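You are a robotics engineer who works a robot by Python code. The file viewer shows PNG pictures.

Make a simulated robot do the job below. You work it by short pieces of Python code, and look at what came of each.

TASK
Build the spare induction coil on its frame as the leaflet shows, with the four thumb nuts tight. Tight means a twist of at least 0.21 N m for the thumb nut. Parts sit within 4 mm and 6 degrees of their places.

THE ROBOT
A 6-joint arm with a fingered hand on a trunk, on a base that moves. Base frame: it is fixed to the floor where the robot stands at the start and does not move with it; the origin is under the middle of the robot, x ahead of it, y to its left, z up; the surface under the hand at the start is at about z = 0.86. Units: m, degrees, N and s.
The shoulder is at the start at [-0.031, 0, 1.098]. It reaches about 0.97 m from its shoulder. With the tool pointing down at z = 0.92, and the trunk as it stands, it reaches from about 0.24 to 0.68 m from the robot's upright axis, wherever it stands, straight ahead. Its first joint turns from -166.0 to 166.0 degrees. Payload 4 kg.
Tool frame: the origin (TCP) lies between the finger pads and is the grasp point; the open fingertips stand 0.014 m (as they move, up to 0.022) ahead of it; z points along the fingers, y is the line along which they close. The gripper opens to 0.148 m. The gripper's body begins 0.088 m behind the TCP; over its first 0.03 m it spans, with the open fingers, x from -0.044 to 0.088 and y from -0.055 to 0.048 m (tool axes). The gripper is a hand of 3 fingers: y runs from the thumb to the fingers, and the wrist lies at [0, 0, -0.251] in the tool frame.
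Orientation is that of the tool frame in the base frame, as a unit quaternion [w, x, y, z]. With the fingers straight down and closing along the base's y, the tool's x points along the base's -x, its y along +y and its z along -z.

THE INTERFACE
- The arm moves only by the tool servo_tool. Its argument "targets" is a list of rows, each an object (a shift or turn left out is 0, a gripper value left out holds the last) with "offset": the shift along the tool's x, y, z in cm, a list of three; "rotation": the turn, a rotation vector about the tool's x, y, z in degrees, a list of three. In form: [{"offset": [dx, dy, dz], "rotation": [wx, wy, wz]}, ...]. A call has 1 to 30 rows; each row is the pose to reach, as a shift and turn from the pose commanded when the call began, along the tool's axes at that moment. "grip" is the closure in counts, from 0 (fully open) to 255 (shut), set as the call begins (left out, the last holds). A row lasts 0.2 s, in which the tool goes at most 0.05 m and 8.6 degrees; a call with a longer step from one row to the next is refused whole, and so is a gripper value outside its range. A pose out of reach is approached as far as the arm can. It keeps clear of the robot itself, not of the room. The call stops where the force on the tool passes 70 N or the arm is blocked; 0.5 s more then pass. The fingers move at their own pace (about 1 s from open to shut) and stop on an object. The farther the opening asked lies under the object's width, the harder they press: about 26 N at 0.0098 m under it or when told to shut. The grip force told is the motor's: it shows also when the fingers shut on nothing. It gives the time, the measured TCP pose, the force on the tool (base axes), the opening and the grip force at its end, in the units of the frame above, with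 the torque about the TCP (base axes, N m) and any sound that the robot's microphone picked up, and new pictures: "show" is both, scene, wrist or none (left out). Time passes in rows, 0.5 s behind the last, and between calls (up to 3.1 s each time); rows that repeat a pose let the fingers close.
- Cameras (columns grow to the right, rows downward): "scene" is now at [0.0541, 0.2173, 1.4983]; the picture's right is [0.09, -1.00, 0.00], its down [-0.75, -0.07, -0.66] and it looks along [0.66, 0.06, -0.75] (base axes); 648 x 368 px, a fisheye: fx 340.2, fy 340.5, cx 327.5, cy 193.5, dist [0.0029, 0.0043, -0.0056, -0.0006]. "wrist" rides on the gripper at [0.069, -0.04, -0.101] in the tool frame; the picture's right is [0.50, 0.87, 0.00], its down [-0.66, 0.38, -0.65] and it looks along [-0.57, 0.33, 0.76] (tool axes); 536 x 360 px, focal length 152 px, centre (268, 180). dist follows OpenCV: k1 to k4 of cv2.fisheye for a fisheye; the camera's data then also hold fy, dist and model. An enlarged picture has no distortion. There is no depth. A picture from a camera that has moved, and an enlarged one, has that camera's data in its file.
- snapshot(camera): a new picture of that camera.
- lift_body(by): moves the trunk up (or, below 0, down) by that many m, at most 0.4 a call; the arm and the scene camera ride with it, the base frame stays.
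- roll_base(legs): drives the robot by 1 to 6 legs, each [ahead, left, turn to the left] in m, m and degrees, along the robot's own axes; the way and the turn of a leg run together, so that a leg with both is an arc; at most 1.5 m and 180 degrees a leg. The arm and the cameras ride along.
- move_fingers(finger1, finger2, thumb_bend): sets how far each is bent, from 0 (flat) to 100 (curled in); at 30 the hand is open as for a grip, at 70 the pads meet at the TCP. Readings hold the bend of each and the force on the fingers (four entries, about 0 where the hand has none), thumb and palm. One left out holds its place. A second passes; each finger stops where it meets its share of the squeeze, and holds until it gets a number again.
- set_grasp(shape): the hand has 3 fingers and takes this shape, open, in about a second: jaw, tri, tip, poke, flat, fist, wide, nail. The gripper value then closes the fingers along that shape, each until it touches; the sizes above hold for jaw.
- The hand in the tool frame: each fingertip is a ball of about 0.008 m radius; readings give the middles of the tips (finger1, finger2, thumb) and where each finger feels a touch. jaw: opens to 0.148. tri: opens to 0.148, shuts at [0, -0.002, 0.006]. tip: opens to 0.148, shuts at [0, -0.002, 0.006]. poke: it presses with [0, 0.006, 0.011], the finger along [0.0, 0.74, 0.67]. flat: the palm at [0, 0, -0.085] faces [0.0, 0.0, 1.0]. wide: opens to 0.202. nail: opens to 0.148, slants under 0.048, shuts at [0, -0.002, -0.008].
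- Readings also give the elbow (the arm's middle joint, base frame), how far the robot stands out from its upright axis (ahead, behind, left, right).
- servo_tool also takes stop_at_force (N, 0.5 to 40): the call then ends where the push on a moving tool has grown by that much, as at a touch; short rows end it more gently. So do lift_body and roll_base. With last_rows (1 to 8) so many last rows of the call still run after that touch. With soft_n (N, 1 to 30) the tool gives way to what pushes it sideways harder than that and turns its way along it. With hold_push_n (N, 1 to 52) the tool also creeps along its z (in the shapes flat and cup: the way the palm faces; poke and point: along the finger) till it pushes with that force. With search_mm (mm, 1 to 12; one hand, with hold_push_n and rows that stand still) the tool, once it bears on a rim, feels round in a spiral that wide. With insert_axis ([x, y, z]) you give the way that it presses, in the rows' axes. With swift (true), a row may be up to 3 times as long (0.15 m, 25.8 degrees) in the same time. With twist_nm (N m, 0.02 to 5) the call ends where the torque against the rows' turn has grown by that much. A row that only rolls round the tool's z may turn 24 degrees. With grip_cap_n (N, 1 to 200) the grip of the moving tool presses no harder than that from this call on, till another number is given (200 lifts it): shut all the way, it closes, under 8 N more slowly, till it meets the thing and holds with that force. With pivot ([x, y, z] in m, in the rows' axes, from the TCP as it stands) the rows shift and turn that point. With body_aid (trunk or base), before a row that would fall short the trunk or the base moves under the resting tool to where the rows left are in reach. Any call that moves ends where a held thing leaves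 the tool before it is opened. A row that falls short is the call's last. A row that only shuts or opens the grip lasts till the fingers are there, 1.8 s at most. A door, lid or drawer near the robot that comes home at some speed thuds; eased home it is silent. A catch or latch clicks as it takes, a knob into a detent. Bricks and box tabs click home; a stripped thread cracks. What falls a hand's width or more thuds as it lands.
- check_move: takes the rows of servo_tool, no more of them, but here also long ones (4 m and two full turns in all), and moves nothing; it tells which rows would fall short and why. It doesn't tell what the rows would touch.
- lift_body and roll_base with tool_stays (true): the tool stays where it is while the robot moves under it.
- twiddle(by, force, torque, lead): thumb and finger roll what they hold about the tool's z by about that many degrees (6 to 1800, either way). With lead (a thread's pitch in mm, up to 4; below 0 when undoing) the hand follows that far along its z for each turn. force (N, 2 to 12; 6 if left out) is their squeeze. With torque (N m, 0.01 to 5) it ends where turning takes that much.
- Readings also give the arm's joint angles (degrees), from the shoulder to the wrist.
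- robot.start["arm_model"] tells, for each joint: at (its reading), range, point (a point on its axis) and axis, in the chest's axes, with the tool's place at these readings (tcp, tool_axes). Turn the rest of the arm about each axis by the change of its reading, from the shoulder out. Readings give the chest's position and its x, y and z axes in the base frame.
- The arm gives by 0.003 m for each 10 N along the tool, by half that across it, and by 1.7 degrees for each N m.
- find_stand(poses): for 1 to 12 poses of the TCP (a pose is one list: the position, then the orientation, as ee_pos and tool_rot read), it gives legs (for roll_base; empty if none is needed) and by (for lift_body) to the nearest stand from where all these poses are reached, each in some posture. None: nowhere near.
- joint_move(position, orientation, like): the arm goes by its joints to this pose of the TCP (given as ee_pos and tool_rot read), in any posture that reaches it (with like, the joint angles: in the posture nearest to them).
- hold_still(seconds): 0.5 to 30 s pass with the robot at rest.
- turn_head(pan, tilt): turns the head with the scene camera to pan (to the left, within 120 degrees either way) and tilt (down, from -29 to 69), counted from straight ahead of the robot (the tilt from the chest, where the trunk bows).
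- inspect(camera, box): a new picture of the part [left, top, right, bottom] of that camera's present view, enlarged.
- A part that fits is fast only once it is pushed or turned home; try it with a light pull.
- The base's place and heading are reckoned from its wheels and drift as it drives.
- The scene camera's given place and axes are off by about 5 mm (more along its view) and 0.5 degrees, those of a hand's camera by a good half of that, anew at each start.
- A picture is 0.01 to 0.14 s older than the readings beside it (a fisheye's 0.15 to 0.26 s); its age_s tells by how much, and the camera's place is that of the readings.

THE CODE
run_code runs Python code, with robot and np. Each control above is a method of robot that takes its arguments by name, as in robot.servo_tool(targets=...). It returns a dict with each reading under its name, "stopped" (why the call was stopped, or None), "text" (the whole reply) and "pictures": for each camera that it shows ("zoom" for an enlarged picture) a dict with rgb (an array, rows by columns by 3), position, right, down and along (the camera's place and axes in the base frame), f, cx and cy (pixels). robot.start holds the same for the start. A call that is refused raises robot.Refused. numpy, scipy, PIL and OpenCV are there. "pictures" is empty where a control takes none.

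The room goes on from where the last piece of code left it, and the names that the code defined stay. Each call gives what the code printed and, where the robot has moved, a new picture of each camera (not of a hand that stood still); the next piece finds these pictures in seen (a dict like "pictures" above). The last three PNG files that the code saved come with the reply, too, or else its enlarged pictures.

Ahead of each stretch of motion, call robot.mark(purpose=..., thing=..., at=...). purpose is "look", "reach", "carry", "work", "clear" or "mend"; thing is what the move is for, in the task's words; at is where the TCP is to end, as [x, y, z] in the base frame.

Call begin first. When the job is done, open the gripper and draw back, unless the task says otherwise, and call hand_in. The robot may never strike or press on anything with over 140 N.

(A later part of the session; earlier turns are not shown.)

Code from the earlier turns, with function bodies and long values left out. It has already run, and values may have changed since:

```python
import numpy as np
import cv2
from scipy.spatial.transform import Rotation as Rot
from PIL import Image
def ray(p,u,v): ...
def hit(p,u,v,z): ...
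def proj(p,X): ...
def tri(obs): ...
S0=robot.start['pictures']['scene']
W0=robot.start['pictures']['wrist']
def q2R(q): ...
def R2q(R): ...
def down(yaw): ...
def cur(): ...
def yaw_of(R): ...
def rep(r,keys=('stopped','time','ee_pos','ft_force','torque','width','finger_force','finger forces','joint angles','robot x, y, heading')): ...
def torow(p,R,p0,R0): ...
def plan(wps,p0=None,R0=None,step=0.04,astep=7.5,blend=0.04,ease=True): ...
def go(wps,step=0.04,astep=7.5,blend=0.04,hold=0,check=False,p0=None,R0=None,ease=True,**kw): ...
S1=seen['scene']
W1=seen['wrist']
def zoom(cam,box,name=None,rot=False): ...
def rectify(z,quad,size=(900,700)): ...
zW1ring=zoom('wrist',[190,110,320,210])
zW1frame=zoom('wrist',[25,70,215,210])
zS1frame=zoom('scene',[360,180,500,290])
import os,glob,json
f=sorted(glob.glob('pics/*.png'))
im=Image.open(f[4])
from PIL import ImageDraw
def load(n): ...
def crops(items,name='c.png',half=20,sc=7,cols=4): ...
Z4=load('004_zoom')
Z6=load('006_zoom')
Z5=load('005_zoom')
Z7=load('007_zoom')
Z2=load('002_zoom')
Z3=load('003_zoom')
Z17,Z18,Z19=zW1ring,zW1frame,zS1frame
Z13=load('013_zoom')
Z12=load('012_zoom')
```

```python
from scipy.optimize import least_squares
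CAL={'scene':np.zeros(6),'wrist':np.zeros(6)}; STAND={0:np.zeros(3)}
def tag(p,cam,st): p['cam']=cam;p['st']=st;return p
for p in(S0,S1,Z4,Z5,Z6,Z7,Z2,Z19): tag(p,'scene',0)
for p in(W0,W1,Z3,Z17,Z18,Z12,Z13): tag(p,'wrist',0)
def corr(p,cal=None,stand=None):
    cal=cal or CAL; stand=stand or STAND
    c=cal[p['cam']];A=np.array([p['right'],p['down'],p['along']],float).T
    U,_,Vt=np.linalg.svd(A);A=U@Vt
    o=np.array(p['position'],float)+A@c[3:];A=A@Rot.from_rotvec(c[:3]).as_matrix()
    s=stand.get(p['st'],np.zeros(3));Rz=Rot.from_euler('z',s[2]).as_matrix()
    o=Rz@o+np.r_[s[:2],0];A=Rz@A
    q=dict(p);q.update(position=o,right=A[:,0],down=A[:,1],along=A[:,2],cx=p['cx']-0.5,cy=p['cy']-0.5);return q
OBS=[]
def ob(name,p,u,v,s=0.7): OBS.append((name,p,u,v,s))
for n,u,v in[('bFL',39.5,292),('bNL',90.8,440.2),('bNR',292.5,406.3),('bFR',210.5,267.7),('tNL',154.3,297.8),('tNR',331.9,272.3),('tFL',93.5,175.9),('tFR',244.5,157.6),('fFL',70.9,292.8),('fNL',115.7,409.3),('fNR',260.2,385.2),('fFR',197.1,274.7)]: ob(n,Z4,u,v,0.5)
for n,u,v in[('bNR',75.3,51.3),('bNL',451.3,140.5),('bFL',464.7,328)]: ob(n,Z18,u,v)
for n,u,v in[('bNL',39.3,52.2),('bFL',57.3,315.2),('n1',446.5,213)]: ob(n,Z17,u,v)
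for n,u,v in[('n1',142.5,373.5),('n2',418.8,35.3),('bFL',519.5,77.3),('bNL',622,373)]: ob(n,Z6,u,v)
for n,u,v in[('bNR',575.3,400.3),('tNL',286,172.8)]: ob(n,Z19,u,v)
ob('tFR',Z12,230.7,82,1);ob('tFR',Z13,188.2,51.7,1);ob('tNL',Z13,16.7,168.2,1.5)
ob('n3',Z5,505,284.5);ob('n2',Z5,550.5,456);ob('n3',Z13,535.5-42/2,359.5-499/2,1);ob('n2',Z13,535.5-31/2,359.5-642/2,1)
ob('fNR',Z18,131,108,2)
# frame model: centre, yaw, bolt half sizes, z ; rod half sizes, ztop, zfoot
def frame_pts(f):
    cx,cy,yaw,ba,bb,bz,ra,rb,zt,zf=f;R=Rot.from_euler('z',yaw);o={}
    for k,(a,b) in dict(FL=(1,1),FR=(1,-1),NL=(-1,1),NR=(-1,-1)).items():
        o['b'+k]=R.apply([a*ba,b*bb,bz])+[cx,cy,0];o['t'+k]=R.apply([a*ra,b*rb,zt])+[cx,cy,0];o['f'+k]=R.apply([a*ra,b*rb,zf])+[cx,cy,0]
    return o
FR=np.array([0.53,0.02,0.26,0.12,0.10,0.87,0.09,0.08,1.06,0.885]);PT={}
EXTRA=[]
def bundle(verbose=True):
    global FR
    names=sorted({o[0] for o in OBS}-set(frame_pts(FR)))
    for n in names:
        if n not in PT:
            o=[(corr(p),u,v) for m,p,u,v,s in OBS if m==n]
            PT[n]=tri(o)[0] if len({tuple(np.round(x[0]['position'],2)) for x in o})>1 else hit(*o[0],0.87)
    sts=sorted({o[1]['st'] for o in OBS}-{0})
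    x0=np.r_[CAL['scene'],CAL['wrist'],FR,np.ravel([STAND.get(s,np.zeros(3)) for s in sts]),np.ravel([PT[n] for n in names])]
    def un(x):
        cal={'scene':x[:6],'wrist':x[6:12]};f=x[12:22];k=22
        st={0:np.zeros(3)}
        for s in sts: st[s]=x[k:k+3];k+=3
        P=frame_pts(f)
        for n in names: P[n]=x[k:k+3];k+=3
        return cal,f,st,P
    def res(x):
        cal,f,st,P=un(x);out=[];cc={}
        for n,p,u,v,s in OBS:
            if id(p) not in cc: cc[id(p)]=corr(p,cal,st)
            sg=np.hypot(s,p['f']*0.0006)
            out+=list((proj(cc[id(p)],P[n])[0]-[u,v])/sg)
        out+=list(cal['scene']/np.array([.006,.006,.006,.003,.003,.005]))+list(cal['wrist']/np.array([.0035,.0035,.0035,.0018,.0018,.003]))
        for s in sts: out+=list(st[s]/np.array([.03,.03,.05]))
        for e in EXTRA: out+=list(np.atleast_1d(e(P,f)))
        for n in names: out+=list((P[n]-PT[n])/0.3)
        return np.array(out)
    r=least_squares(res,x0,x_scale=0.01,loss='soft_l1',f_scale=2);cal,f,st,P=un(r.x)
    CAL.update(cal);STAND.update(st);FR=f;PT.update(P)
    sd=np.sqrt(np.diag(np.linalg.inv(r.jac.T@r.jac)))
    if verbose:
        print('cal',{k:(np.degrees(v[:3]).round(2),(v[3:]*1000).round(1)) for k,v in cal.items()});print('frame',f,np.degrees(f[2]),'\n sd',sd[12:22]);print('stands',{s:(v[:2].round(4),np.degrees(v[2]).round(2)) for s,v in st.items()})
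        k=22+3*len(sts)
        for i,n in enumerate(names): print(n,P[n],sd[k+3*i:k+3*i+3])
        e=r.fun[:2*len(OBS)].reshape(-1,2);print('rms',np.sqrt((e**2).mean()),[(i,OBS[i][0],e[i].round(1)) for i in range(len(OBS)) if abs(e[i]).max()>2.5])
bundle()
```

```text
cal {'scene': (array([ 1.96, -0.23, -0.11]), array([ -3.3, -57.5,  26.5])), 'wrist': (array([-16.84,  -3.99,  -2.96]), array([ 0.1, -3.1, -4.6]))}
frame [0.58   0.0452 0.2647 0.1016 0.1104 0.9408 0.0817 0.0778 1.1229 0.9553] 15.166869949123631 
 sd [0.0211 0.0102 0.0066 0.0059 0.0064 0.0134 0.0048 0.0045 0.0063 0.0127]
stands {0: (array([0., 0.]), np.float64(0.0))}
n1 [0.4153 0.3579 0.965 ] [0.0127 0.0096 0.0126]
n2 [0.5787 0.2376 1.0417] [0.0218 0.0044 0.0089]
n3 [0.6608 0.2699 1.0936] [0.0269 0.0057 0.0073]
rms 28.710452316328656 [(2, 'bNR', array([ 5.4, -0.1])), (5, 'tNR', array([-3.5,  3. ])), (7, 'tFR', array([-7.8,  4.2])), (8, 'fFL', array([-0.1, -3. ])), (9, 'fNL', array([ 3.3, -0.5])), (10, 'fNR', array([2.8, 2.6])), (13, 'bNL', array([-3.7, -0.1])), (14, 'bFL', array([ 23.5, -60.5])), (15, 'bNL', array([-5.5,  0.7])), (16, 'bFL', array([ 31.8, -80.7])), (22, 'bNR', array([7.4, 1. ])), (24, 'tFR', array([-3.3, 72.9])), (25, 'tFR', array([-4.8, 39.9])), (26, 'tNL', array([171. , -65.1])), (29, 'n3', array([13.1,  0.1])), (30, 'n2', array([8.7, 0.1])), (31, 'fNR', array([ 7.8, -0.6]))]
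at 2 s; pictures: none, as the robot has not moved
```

```python
CAL.update({'scene':np.zeros(6),'wrist':np.zeros(6)});PT.clear()
for n in sorted({o[0] for o in OBS}):
    o=[(corr(p),u,v) for m,p,u,v,s in OBS if m==n]
    if len({tuple(np.round(x[0]['position'],2)) for x in o})>1: print(n,tri(o)[0],np.round(tri(o)[1],4))
for z in (Z12,Z13,Z17,Z18,W1): print({k:v for k,v in z.items() if k!='rgb'})
```

```text
bFL [0.5967 0.1632 0.87  ] [0.0029 0.0028 0.0026 0.0025]
bNL [0.4295 0.0929 0.8038] [0.0001 0.0002 0.0006 0.0006]
bNR [ 0.4606 -0.1238  0.8617] [0.0001 0.0009 0.0008]
fNR [ 0.4757 -0.087   0.8759] [0.0004 0.0004]
n1 [0.3603 0.3562 0.8861] [0.0021 0.0021]
n2 [0.6206 0.2291 0.8768] [0.0023 0.0021 0.0043]
n3 [0.7984 0.2773 0.8784] [0.004 0.004]
tFR [ 0.9388 -0.1721  0.8429] [0.0004 0.0014 0.0016]
tNL [0.3779 0.0979 1.1262] [0.0003 0.0006 0.0009]
{'position': array([0.2218, 0.1815, 1.1604]), 'right': array([-0.4998,  0.8661,  0.0001]), 'down': array([0.6559, 0.3784, 0.6531]), 'along': array([ 0.5657,  0.3266, -0.7572]), 'f': 728.3, 'cx': 1146.4, 'cy': -96.0, 'age_s': 0.101, 'cam': 'wrist', 'st': 0}
{'position': array([0.2218, 0.1815, 1.1604]), 'right': array([-0.4998,  0.8661,  0.0001]), 'down': array([0.6559, 0.3784, 0.6531]), 'along': array([ 0.5657,  0.3266, -0.7572]), 'f': 364.2, 'cx': 643.2, 'cy': -36.0, 'age_s': 0.101, 'cam': 'wrist', 'st': 0}
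{'position': array([0.2218, 0.1815, 1.1604]), 'right': array([-0.4998,  0.8661,  0.0001]), 'down': array([0.6559, 0.3784, 0.6531]), 'along': array([ 0.5657,  0.3266, -0.7572]), 'f': 546.2, 'cx': 314.8, 'cy': 252.0, 'age_s': 0.101, 'cam': 'wrist', 'st': 0}
{'position': array([0.2218, 0.1815, 1.1604]), 'right': array([-0.4998,  0.8661,  0.0001]), 'down': array([0.6559, 0.3784, 0.6531]), 'along': array([ 0.5657,  0.3266, -0.7572]), 'f': 390.2, 'cx': 648.6, 'cy': 282.9, 'age_s': 0.101, 'cam': 'wrist', 'st': 0}
{'position': array([0.2218, 0.1815, 1.1604]), 'right': array([-0.4998,  0.8661,  0.0001]), 'down': array([0.6559, 0.3784, 0.6531]), 'along': array([ 0.5657,  0.3266, -0.7572]), 'f': 151.7, 'cx': 268.0, 'cy': 180.0, 'age_s': 0.101, 'cam': 'wrist', 'st': 0}
at 2 s; pictures: none, as the robot has not moved
```

```python
for i in(24,25): OBS[i]=('tNL',)+OBS[i][1:]
OBS[26]=('tFR',)+OBS[26][1:]
FR=np.array([0.53,0.02,0.26,0.12,0.10,0.87,0.09,0.08,1.06,0.885]);PT.clear()
EXTRA.append(lambda P,f:[(P['n1'][2]-P['n2'][2])/0.0005,(P['n3'][2]-P['n2'][2])/0.0005])
bundle()
```

```text
cal {'scene': (array([ 0.11, -0.38,  0.03]), array([ 0.2,  3.3, -2.2])), 'wrist': (array([ 0.07, -0.05,  0.07]), array([-0.3,  1. ,  0.6]))}
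frame [0.522  0.0266 0.2699 0.1052 0.1154 0.8727 0.0829 0.0826 1.0733 0.889 ] 15.462188139229674 
 sd [0.0055 0.0031 0.0033 0.0016 0.0017 0.006  0.0013 0.0012 0.0034 0.0058]
stands {0: (array([0., 0.]), np.float64(0.0))}
n1 [0.3653 0.3633 0.8739] [0.0036 0.0034 0.0062]
n2 [0.6217 0.2324 0.874 ] [0.0072 0.0024 0.0062]
n3 [0.8039 0.2804 0.874 ] [0.01   0.0032 0.0062]
rms 0.5027973630013584 [(25, 'tNL', array([-2.6,  0.8]))]
at 2 s; pictures: none, as the robot has not moved
```

```python
def circ(c,r,z,n=120,a0=0,a1=360):
    a=np.radians(np.linspace(a0,a1,n));return np.c_[c[0]+r*np.cos(a),c[1]+r*np.sin(a),np.full(n,z)]
def overlay(p,curves,name,sc=2,pts=()):
    q=corr(p);im=Image.fromarray(np.array(p['rgb'],np.uint8));im=im.resize((im.width*sc,im.height*sc),Image.BICUBIC);d=ImageDraw.Draw(im)
    cols=[(255,0,0),(0,255,255),(255,0,255),(255,255,0),(0,255,0),(255,255,255)]
    for i,c in enumerate(curves):
        uv=(proj(q,c)+0.5)*sc-0.5
        for u,v in uv: d.ellipse([u-0.7,v-0.7,u+0.7,v+0.7],fill=cols[i%6])
    for X in pts:
        u,v=(proj(q,X)[0]+0.5)*sc-0.5;d.line([u-5,v,u+5,v],fill=(255,0,0));d.line([u,v-5,u,v+5],fill=(255,0,0))
    im.save(name)
def fitcirc(data,x0,fixz=None):
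    """data: list of (pic, Nx2 px, radius index); x0=[cx,cy,z,r0,r1..]"""
    D=[(np.array(corr(p)['position']),np.array([ray(corr(p),u,v) for u,v in uv]),k) for p,uv,k in data]
    def res(x):
        out=[]
        z=x[2] if fixz is None else fixz
        for o,d,k in D:
            X=o+d*((z-o[2])/d[:,2])[:,None];out+=list((np.hypot(X[:,0]-x[0],X[:,1]-x[1])-x[3+k])*1000)
        out.append((x[2]-(x0[2] if fixz is None else fixz))*0.01)
        return np.array(out)
    r=least_squares(res,x0,loss='soft_l1',f_scale=0.3,x_scale=0.01);return r.x,np.sqrt(np.mean(r.fun**2))
def ringcont(p,th,minlen=200):
    g=np.array(p['rgb']).astype(int);m=(g.min(2)>th).astype(np.uint8)
    cs,_=cv2.findContours(m,cv2.RETR_LIST,cv2.CHAIN_APPROX_NONE)
    cs=sorted([c[:,0,:] for c in cs if len(c)>minlen],key=lambda c:-cv2.contourArea(c));return cs
a=ringcont(Z6,185);b=ringcont(Z17,175);print([len(c) for c in a],[len(c) for c in b])
x,e=fitcirc([(Z6,a[0][::5],0),(Z6,a[1][::5],1),(Z17,b[0][::5],0),(Z17,b[1][::5],1)],[0.4,0.23,0.94,0.06,0.05]);print(x,e)
RING=x
overlay(Z6,[circ(x,x[3],x[2]),circ(x,x[4],x[2]),circ(x,x[3],0.86),circ(x,x[4],0.86)],'a.png')
overlay(Z17,[circ(x,x[3],x[2]),circ(x,x[4],x[2]),circ(x,x[3],0.86),circ(x,x[4],0.86)],'b.png')
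overlay(Z19,[circ(FR,0.062,0.889),circ(FR,0.062,0.884),circ(FR,0.051,0.884),circ(FR,0.051,0.868)],'c.png')
```

```text
[798, 619] [661, 583]
[0.3954 0.2368 0.936  0.0663 0.059 ] 0.5355372750245856
at 2 s; pictures: a.png, b.png, c.png
```

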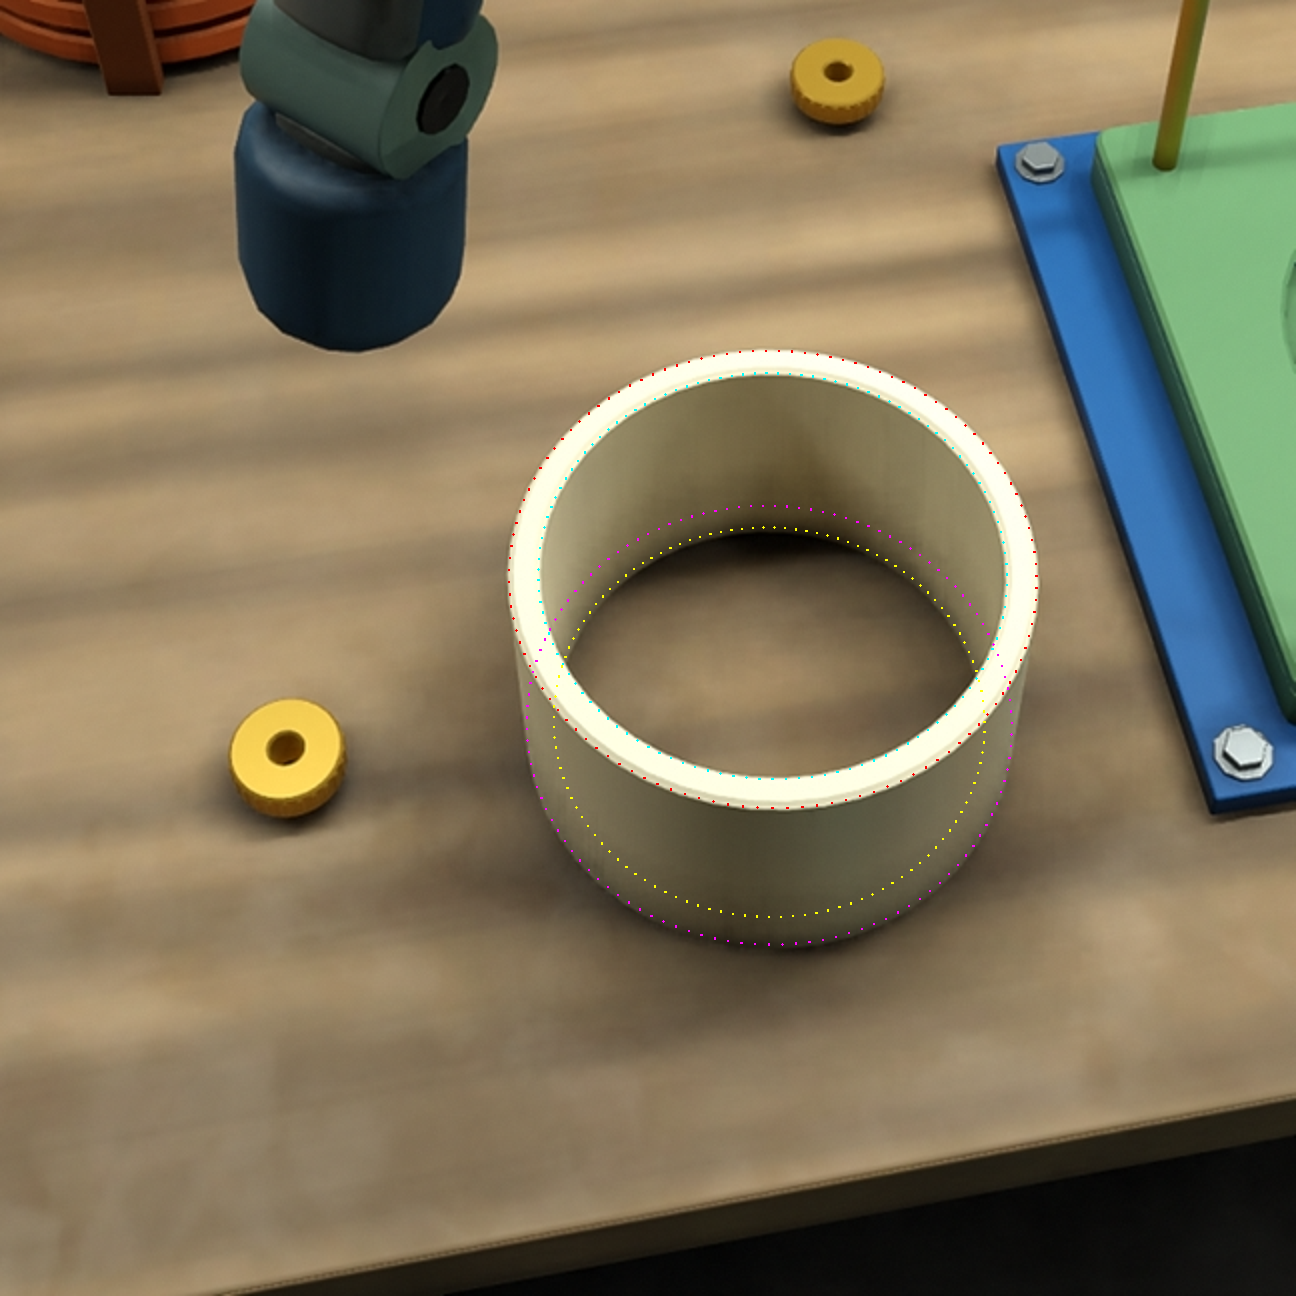

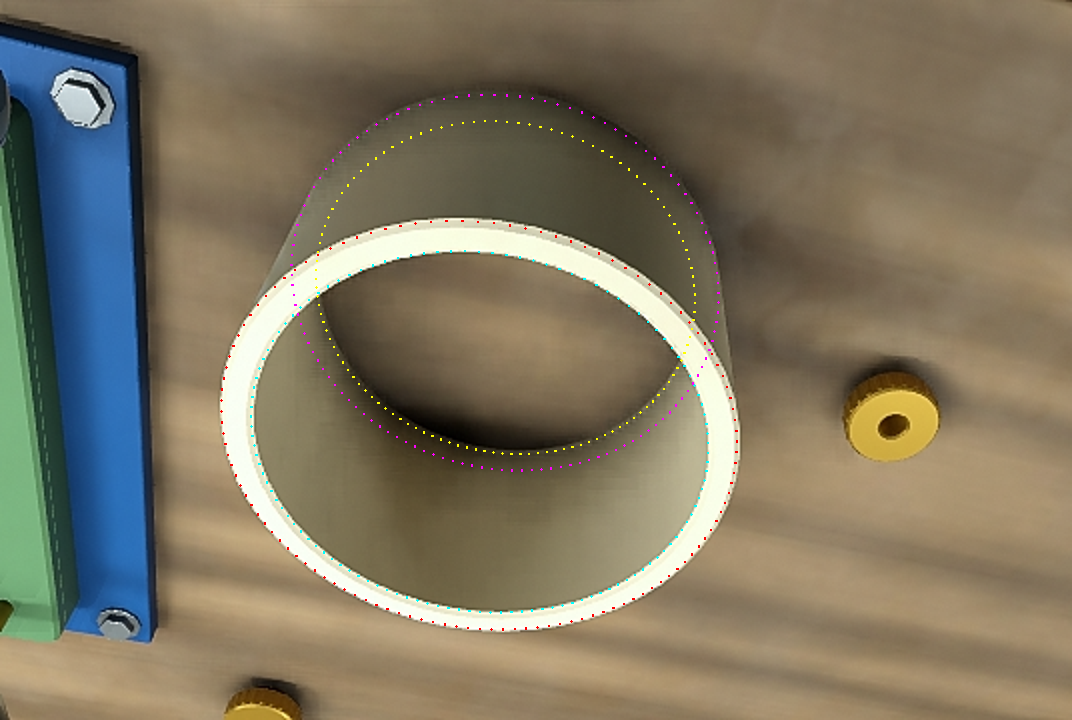

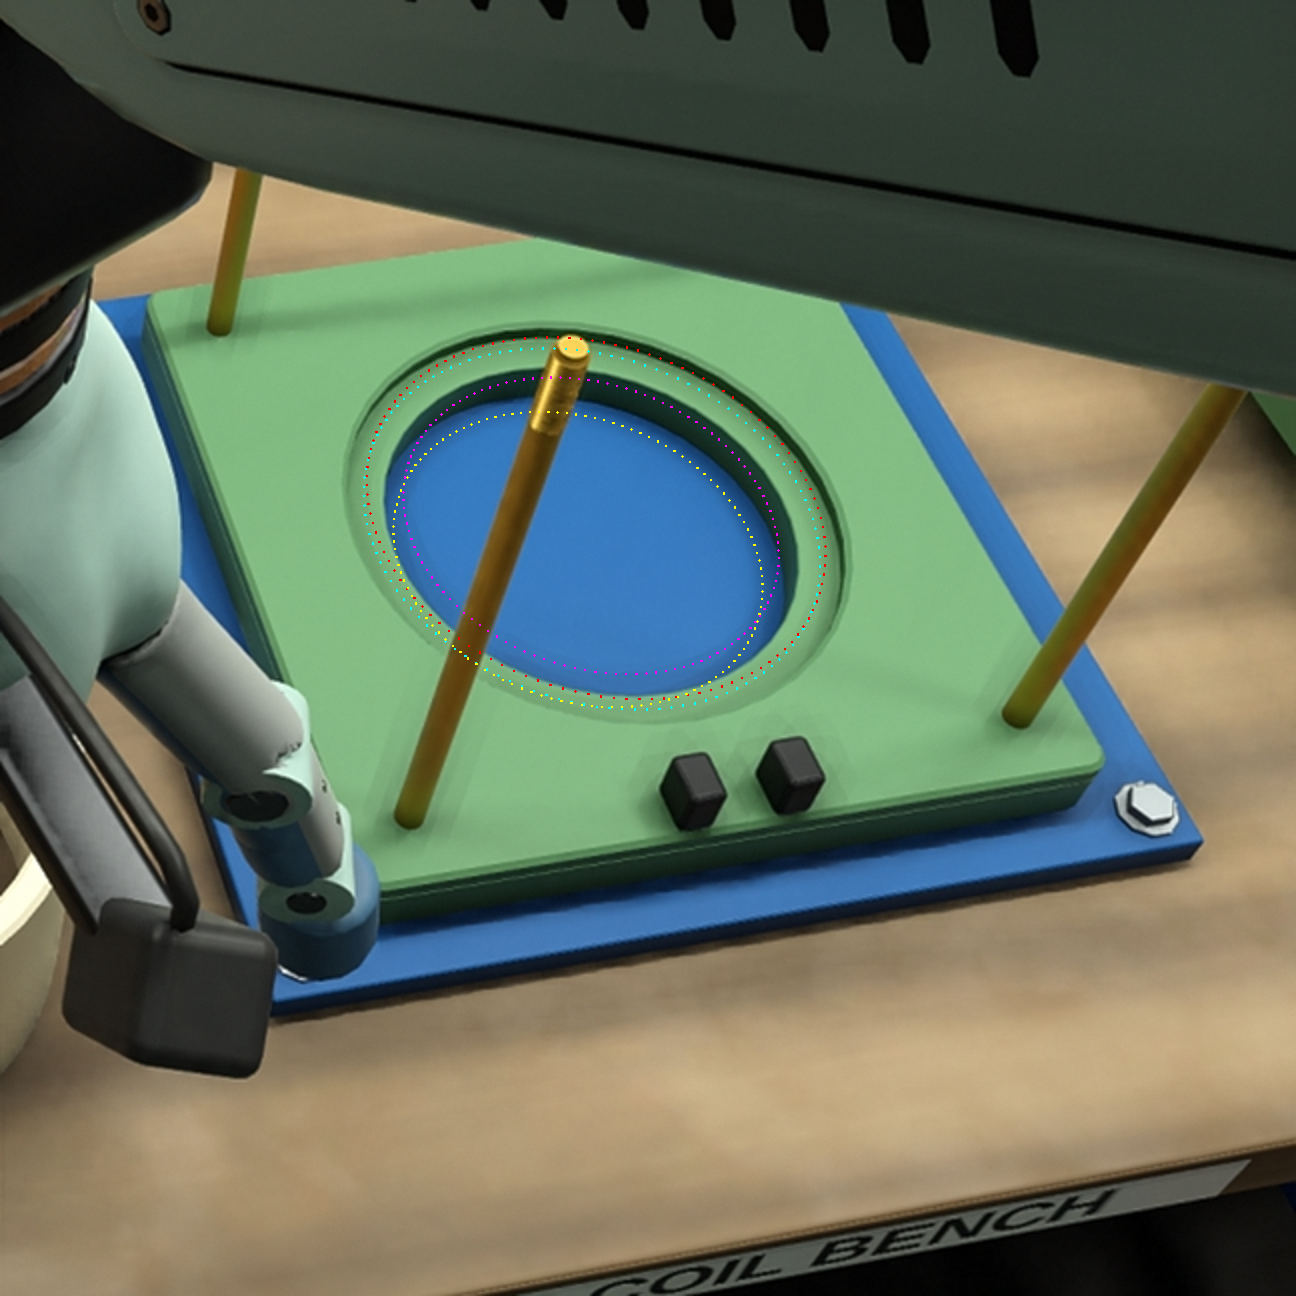

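```python
Zc1=tag(zoom('scene',[205,98,305,198]),'scene',0);Zc2=tag(zoom('wrist',[225,215,325,295]),'wrist',0);Zh=tag(zoom('scene',[280,180,420,330]),'scene',0)
```

```text
at 2 s; pictures: 020_zoom.png, 021_zoom.png, 022_zoom.png
```

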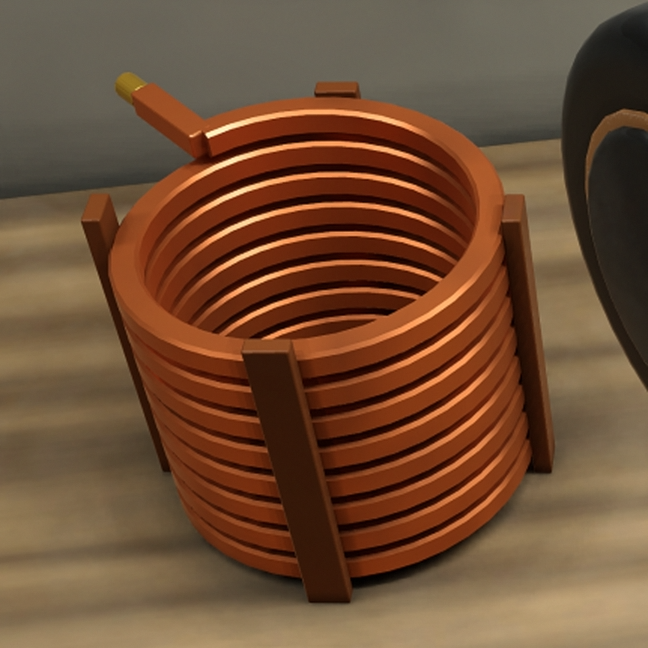

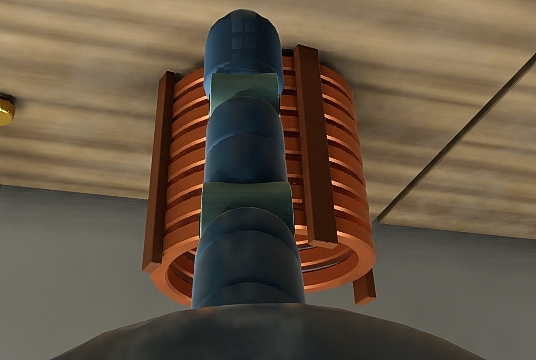

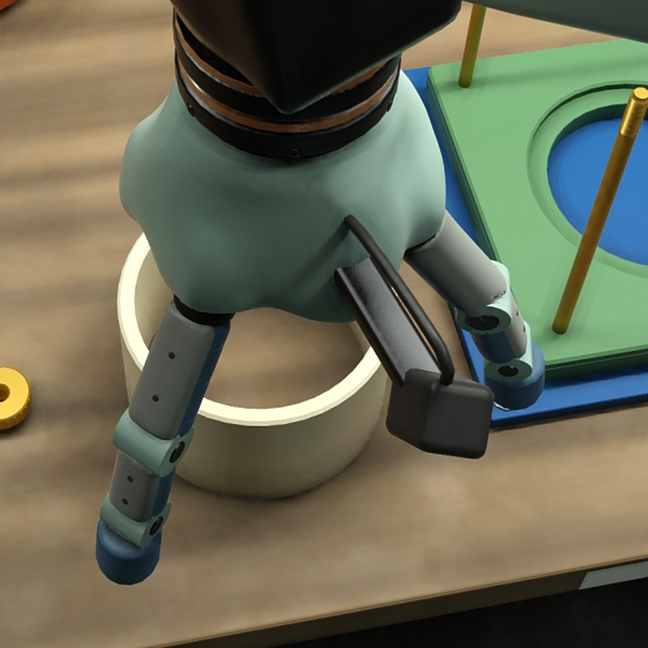

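```python
c1=corr(Zc1);c2=corr(Zc2)
print('near stave bottom',hit(c1,308,602,0.859),hit(c1,351,602,0.859),tri([(c1,329,602),(c2,306,46)]))
print('near stave top',tri([(c1,268,352),(c2,322,241)]))
print('right stave top',tri([(c1,514,208),(c2,151,267)]),'left',tri([(c1,96,208),(c2,365,299)]))
def vheight(p,u,v,xy):
    d=ray(p,u,v);o=p['position'];t=((np.array(xy[:2])-o[:2])@d[:2])/(d[:2]@d[:2]);return o+d*t
b=hit(c1,329,602,0.859);print(vheight(c1,268,352,b))
b=hit(c1,541,472,0.859);print(b,vheight(c1,513,222,b))
for z in(1.005,1.01,1.015):
    P=np.array([hit(c1,u,v,z) for u,v in[(268,347),(514,208),(337,88),(96,208)]]);print(z,P.mean(0),np.linalg.norm(P-P.mean(0),axis=1),np.degrees(np.arctan2(*(P-P.mean(0))[:,[1,0]].T)))
    print(' lead',hit(c1,200,133,z),hit(c1,145,88,z),hit(c1,124,76,z))
c7=corr(Z7);c4=corr(Z4)
print('far ring',[hit(c4,u,v,0.937) for u,v in[(345,60),(392,88),(352,106),(316,96)]],hit(c4,340,148,0.859))
print('plate holes',[hit(c4,u,v,0.877) for u,v in[(406,395),(542,371),(443,264)]],hit(c4,397,418,0.859),vheight(c4,404,412,hit(c4,397,418,0.859)))
overlay(Z4,[circ([0.893,-0.29],0.0665,0.937),circ([0.893,-0.29],0.0665,0.859)],'a.png')
```

```text
near stave bottom [0.6036 0.4749 0.859 ] [0.6052 0.4566 0.859 ] (array([0.6074, 0.4672, 0.8558]), [0.00019541951043083733, 0.0001954195104308391])
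near stave top (array([0.6061, 0.4652, 0.9976]), [0.000191966717584315, 0.00019196671758427283])
right stave top (array([0.6983, 0.389 , 0.9993]), [0.0003845033850191711, 0.0003845033850193922]) left (array([0.6854, 0.5579, 0.9977]), [0.00043460893267961736, 0.0004346089326795816])
[0.6049 0.4648 0.9985]
[0.6905 0.3896 0.859 ] [0.691  0.3878 0.9983]
1.005 [0.6838 0.4697 1.005 ] [0.0837 0.0833 0.0833 0.0834] [-174.9587  -84.8481    4.9822   94.8983]
 lead [0.7299 0.5259 1.005 ] [0.7597 0.5585 1.005 ] [0.7676 0.5703 1.005 ]
1.01 [0.6774 0.4671 1.01  ] [0.0828 0.0825 0.0824 0.0826] [-174.9587  -84.8481    4.9822   94.8983]
 lead [0.723  0.5228 1.01  ] [0.7525 0.5551 1.01  ] [0.7603 0.5667 1.01  ]
1.015 [0.6709 0.4646 1.015 ] [0.082  0.0816 0.0816 0.0817] [-174.9587  -84.8481    4.9822   94.8983]
 lead [0.7161 0.5196 1.015 ] [0.7453 0.5516 1.015 ] [0.7531 0.5631 1.015 ]
far ring [array([ 1.0876, -0.3267,  0.937 ]), array([ 1.0073, -0.3743,  0.937 ]), array([ 0.9509, -0.297 ,  0.937 ]), array([ 0.9741, -0.2503,  0.937 ])] [ 0.9523 -0.3129  0.859 ]
plate holes [array([ 0.4742, -0.2383,  0.877 ]), array([ 0.5209, -0.4029,  0.877 ]), array([ 0.6837, -0.3581,  0.877 ])] [ 0.4551 -0.231   0.859 ] [ 0.4546 -0.2314  0.8729]
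at 2 s; pictures: a.png
```

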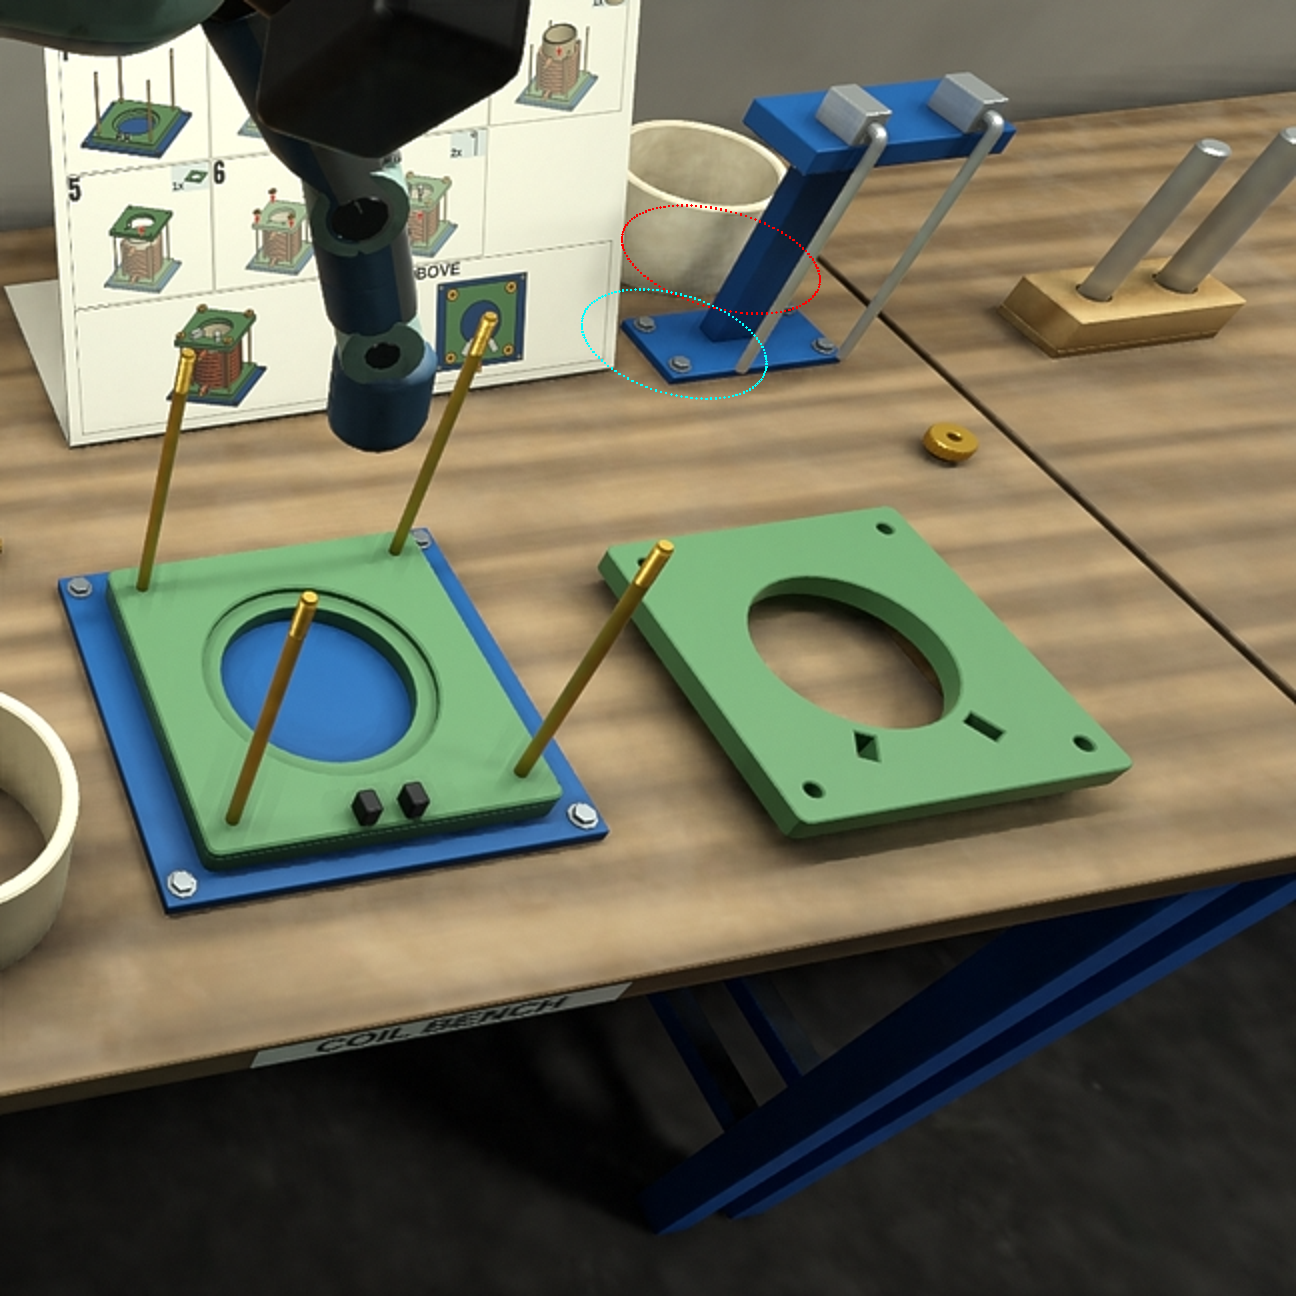

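```python
def g_of(w): return int(round(np.clip(255*(1-w/0.148),0,255)))
T=[RING[0],RING[1],0.985]
go([(T,down(-14.5)),([RING[0],RING[1],0.935],down(-14.5)),([RING[0],RING[1],1.16],down(-14.5)),([FR[0],FR[1],1.16],down(-14.5)),([FR[0],FR[1],0.96],down(-14.5))],check=True)
robot.mark(purpose='reach',thing='lower liner ring',at=[RING[0],RING[1],0.935])
r=go([([0.37,0.233,1.03],down(-11)),(T,down(-14.5))],grip=g_of(0.062),step=0.03)
print(r['fingertips'],r['bend'])
```

```text
21 every row is in reach
fingertips at the last pose, as now bent (base frame): [[0.465, 0.084, 0.956], [0.602, 0.048, 0.956], [0.502, -0.053, 0.956]]
stopped: None | time: 3.7 | ee_pos: [0.3968, 0.2366, 0.9863] | ft_force: [-0.4, 0.1, -0.4] | torque: [-0.01, 0.03, -0.04] | width: 0.0664 | finger_force: 6.4 | finger forces: [0.0, 0.1, 0.0, 0.0, 0.0, 0.0] | joint angles: [-30.7, 17.4, 0.0, 103.1, -5.9, 52.0, -41.5] | robot x, y, heading: [-0.0024, -0.0006, 0.2] | yaw -14.5 z-axis [-0.    -0.002 -1.   ]
    joints allow a turn about the tool's z of : [210.0, -130.0]
[[0.0322, 0.0192, 0.0052], [-0.0321, 0.0193, 0.0054], [0.0003, -0.0428, 0.0058]] [54.0, 54.0, 51.0]
at 4 s; pictures: scene, wrist
```

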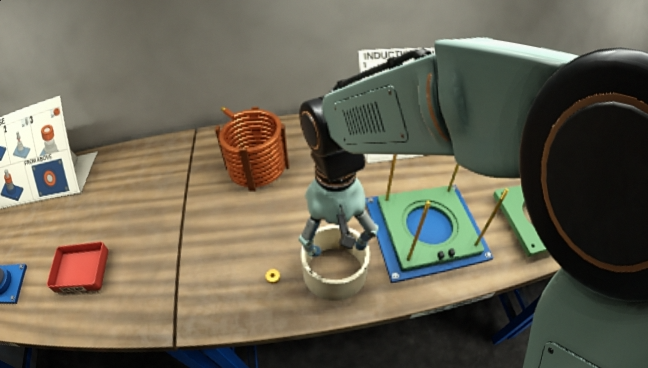

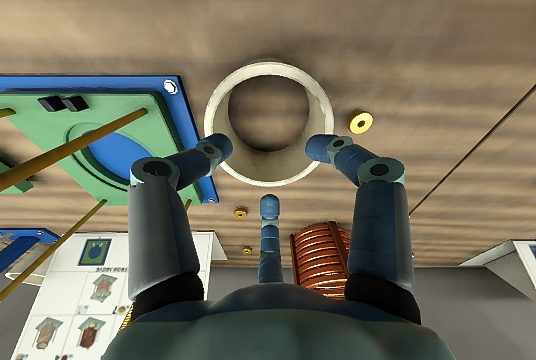

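```python
S2=tag(seen['scene'],'scene',0);W2=tag(seen['wrist'],'wrist',0)
Z2a=tag(zoom('wrist',[160,50,390,204]),'wrist',0);Z2b=tag(zoom('wrist',[0,70,220,218]),'wrist',0);Z2c=tag(zoom('scene',[285,180,405,300]),'scene',0)
```

```text
at 4 s; pictures: 026_zoom.png, 027_zoom.png, 028_zoom.png
```

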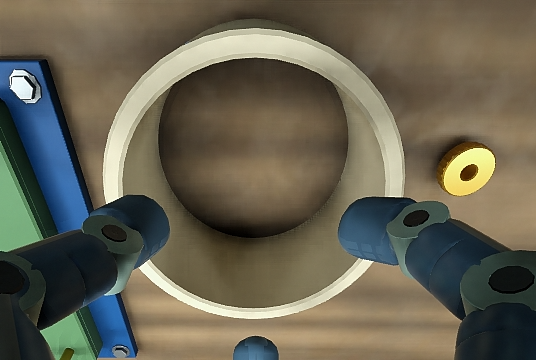

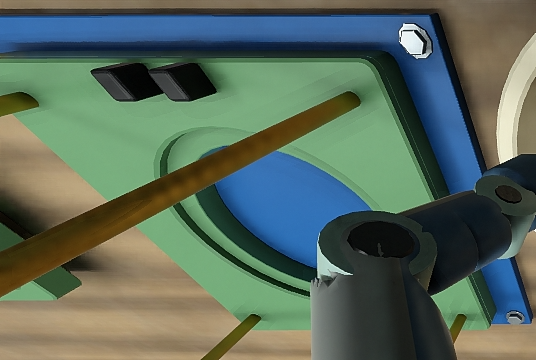

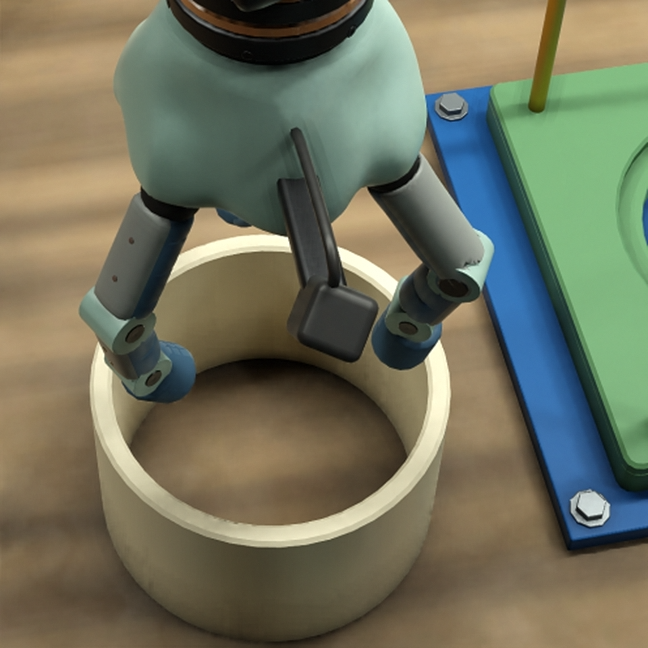

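```python
r=rep(robot.move_fingers(finger1=0,finger2=0,thumb_bend=0));print(r['fingertips'],r['bend'],r['shape'])
z=zoom('scene',[275,170,415,310])
```

```text
stopped: None | time: 5.0 | ee_pos: [0.3966, 0.2365, 0.9866] | ft_force: [-0.1, -0.6, 0.6] | torque: [0.01, 0.01, 0.0] | width: 0.1538 | finger_force: 0.1 | finger forces: [0.0, 0.0, 0.0, 0.0, 0.0, 0.0] | joint angles: [-30.7, 17.3, 0.0, 103.2, -6.0, 52.0, -41.5] | robot x, y, heading: [-0.0024, -0.0006, 0.2] | yaw -14.4 z-axis [ 0.002 -0.002 -1.   ]
    mean force : [0.08, 0.16, 0.03]
[[0.0835, 0.0473, -0.0048], [-0.083, 0.0487, -0.0062], [0.0005, -0.0992, -0.0043]] [18.0, 18.0, 3.0] fingers
at 5 s; pictures: scene, wrist, 030_zoom.png
```

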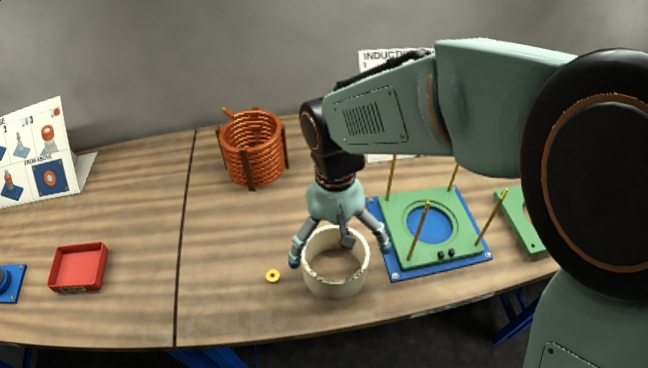

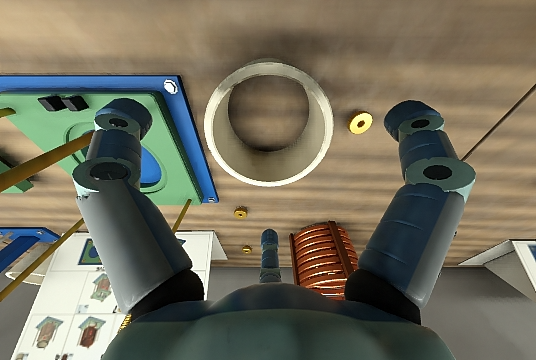

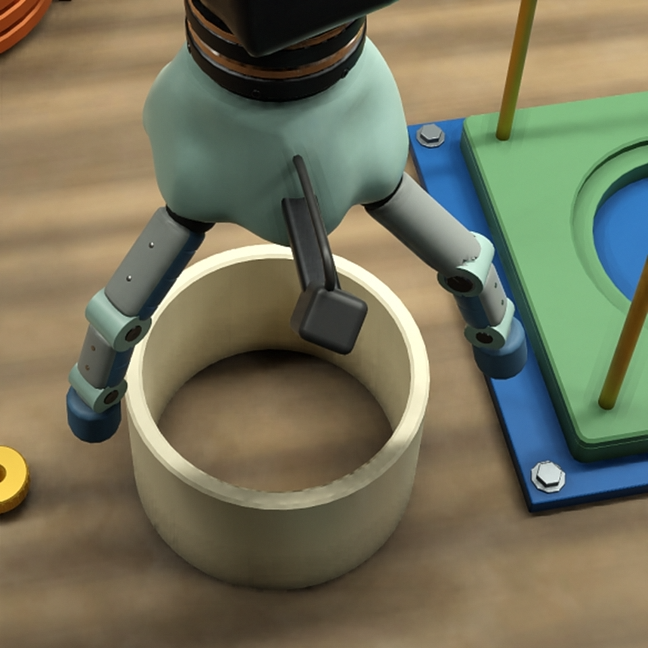

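```python
Z30=tag(z,'scene',0);W3=tag(seen['wrist'],'wrist',0)
Z3a=tag(zoom('wrist',[160,50,390,204]),'wrist',0);Z3b=tag(zoom('wrist',[180,170,280,270]),'wrist',0)
def pc(p,names): return [(p,*proj(corr(p),PT[n])[0]) for n in names]
crops(pc(Z2a,['bNL','bFL','n1'])+pc(Z2b,['bNL','bFL','fNL','fFR','fNR'])+pc(Z3b,['bFL','n2','n3'])+pc(Z2c,['bNL']),'a.png')
x=RING
overlay(Z3a,[circ(x,0.0665,0.936),circ(x,0.0585,0.936),circ(x,0.0665,0.86),circ(x,0.0585,0.86)],'b.png')
overlay(Z2b,[circ(FR,0.068,0.889),circ(FR,0.068,0.884),circ(FR,0.056,0.884),circ(FR,0.056,0.868)],'c.png')
```

```text
at 5 s; pictures: a.png, b.png, c.png
```

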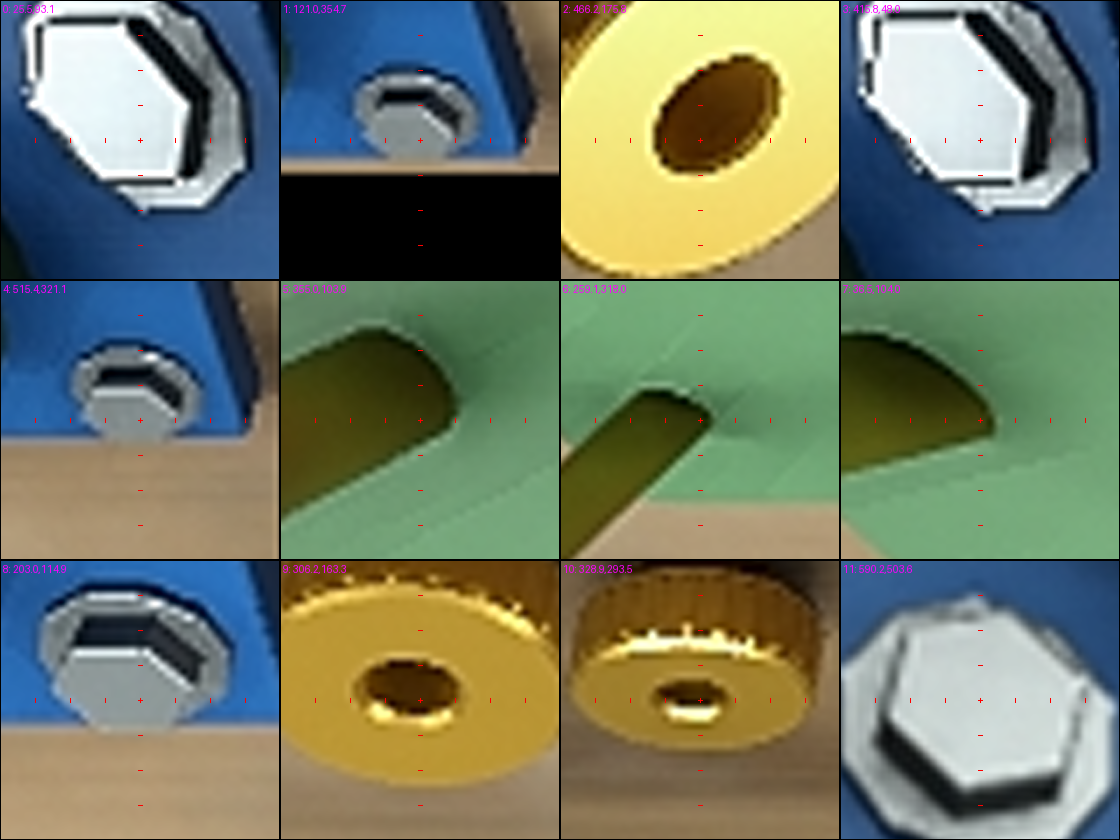

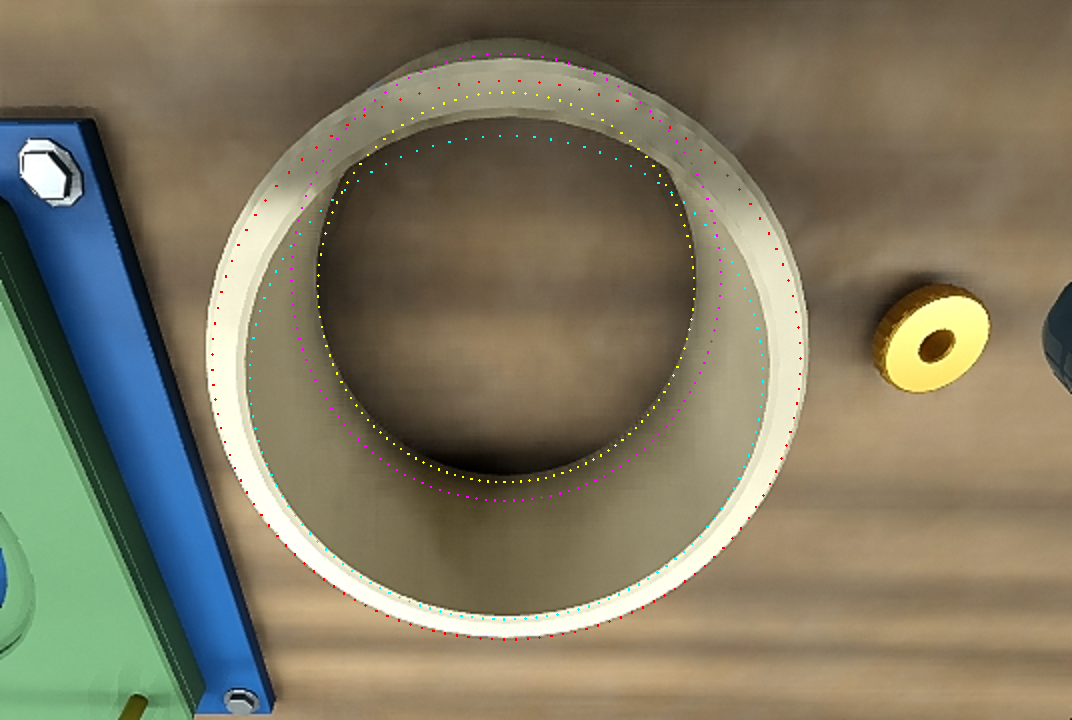

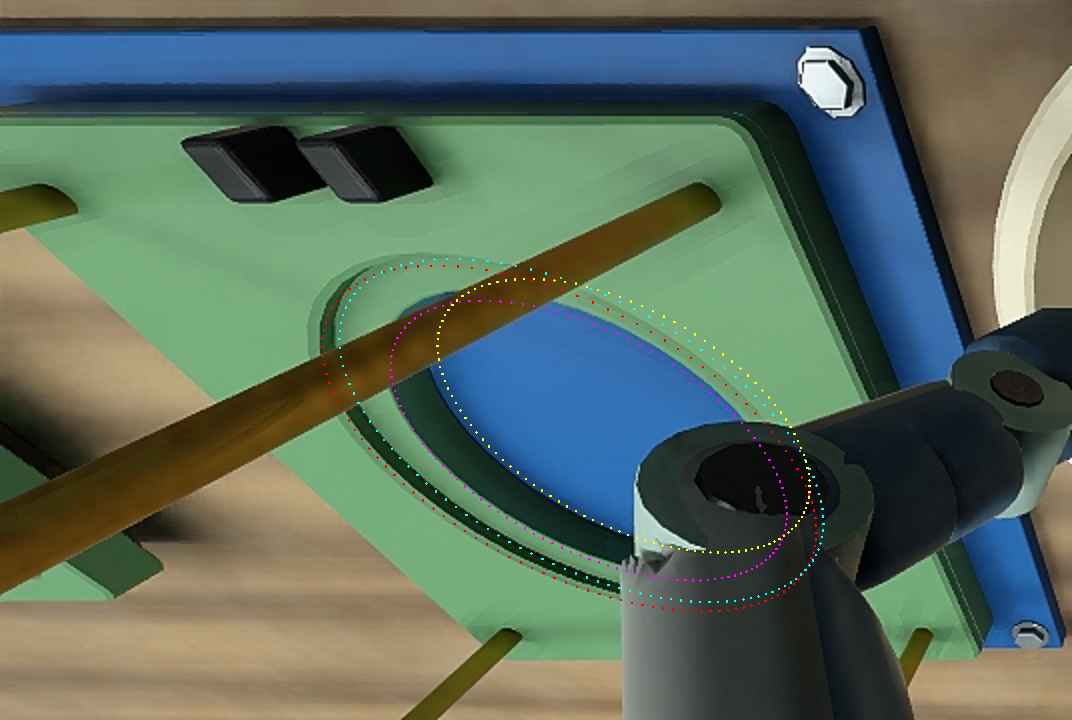

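```python
def addc(items,names,xy,half=20,sc=7,cols=4,s=0.7):
    T=2*half*sc
    for i,(it,n,c) in enumerate(zip(items,names,xy)):
        if c is None: continue
        p,u,v=it;ob(n,p,u+(c[0]-(i%cols)*T-T/2)/sc,v+(c[1]-(i//cols)*T-T/2)/sc,c[2] if len(c)>2 else s)
nm=['bNL','bFL','n1','bNL','bFL','fNL','fFR','fNR','bFL','n2','n3','bNL']
it=pc(Z2a,nm[:3])+pc(Z2b,nm[3:8])+pc(Z3b,nm[8:11])+pc(Z2c,nm[11:])
addc(it,nm,[(110,105),(408,130),(717,114),(948,103),(127,413),(400,385,1.5),(675,410,1.2),None,(123,688),(410,695),(690,700),(982,700)])
bundle()
def edgepts(p,c,r,z,a0=0,a1=360,n=60,w=0.004,sign=0,chan=None):
    """find strongest radial edge near the projected circle"""
    q=corr(p);g=cv2.GaussianBlur(np.array(p['rgb']).astype(np.float32),(0,0),0.8);out=[]
    for a in np.radians(np.linspace(a0,a1,n,endpoint=False)):
        rr=np.linspace(r-w,r+w,41);uv=proj(q,np.c_[c[0]+rr*np.cos(a),c[1]+rr*np.sin(a),np.full(41,z)]).astype(np.float32)
        if uv.min()<1 or uv[:,0].max()>g.shape[1]-2 or uv[:,1].max()>g.shape[0]-2: continue
        v=cv2.remap(g,uv[None,:,0],uv[None,:,1],cv2.INTER_LINEAR)[0]
        d=np.gradient(v,axis=0);d=np.linalg.norm(d,axis=1) if sign==0 else sign*(d.sum(1) if chan is None else d@np.array(chan))
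        k=int(np.argmax(d[1:-1]))+1;out.append(uv[k])
    return np.array(out)
x=RING
for it_ in range(2):
    data=[]
    for p in(Z6,Z17,Z3a,Z30):
        data+=[(p,edgepts(p,x,x[3],x[2],sign=-1),0),(p,edgepts(p,x,x[4],x[2],sign=1),1)]
    x,e=fitcirc(data,x);print(x,e)
RING=x
overlay(Z3a,[circ(x,x[3],x[2]),circ(x,x[4],x[2]),circ(x,x[3],0.86),circ(x,x[4],0.86)],'b.png')
```

```text
cal {'scene': (array([ 0.04, -0.39,  0.05]), array([-0. ,  4.7,  2.6])), 'wrist': (array([ 0.07, -0.02,  0.1 ]), array([ 1.5,  1.3, -1.2]))}
frame [0.5143 0.0307 0.27   0.1031 0.1131 0.8795 0.0812 0.081  1.0764 0.8951] 15.468406727841842 
 sd [0.0011 0.0011 0.0029 0.0005 0.0005 0.0026 0.0004 0.0004 0.0023 0.0026]
stands {0: (array([0., 0.]), np.float64(0.0))}
n1 [0.3604 0.3609 0.8814] [0.0017 0.0018 0.0027]
n2 [0.6114 0.2325 0.8814] [0.0021 0.0015 0.0027]
n3 [0.7897 0.2792 0.8814] [0.0031 0.0019 0.0027]
rms 0.48486899608021594 [(25, 'tNL', array([-2.5,  0.8]))]
[0.3899 0.237  0.9421 0.0654 0.0574] 0.8153816576885855
[0.3897 0.237  0.9424 0.0653 0.0574] 0.5869179538759393
at 5 s; pictures: b.png
```

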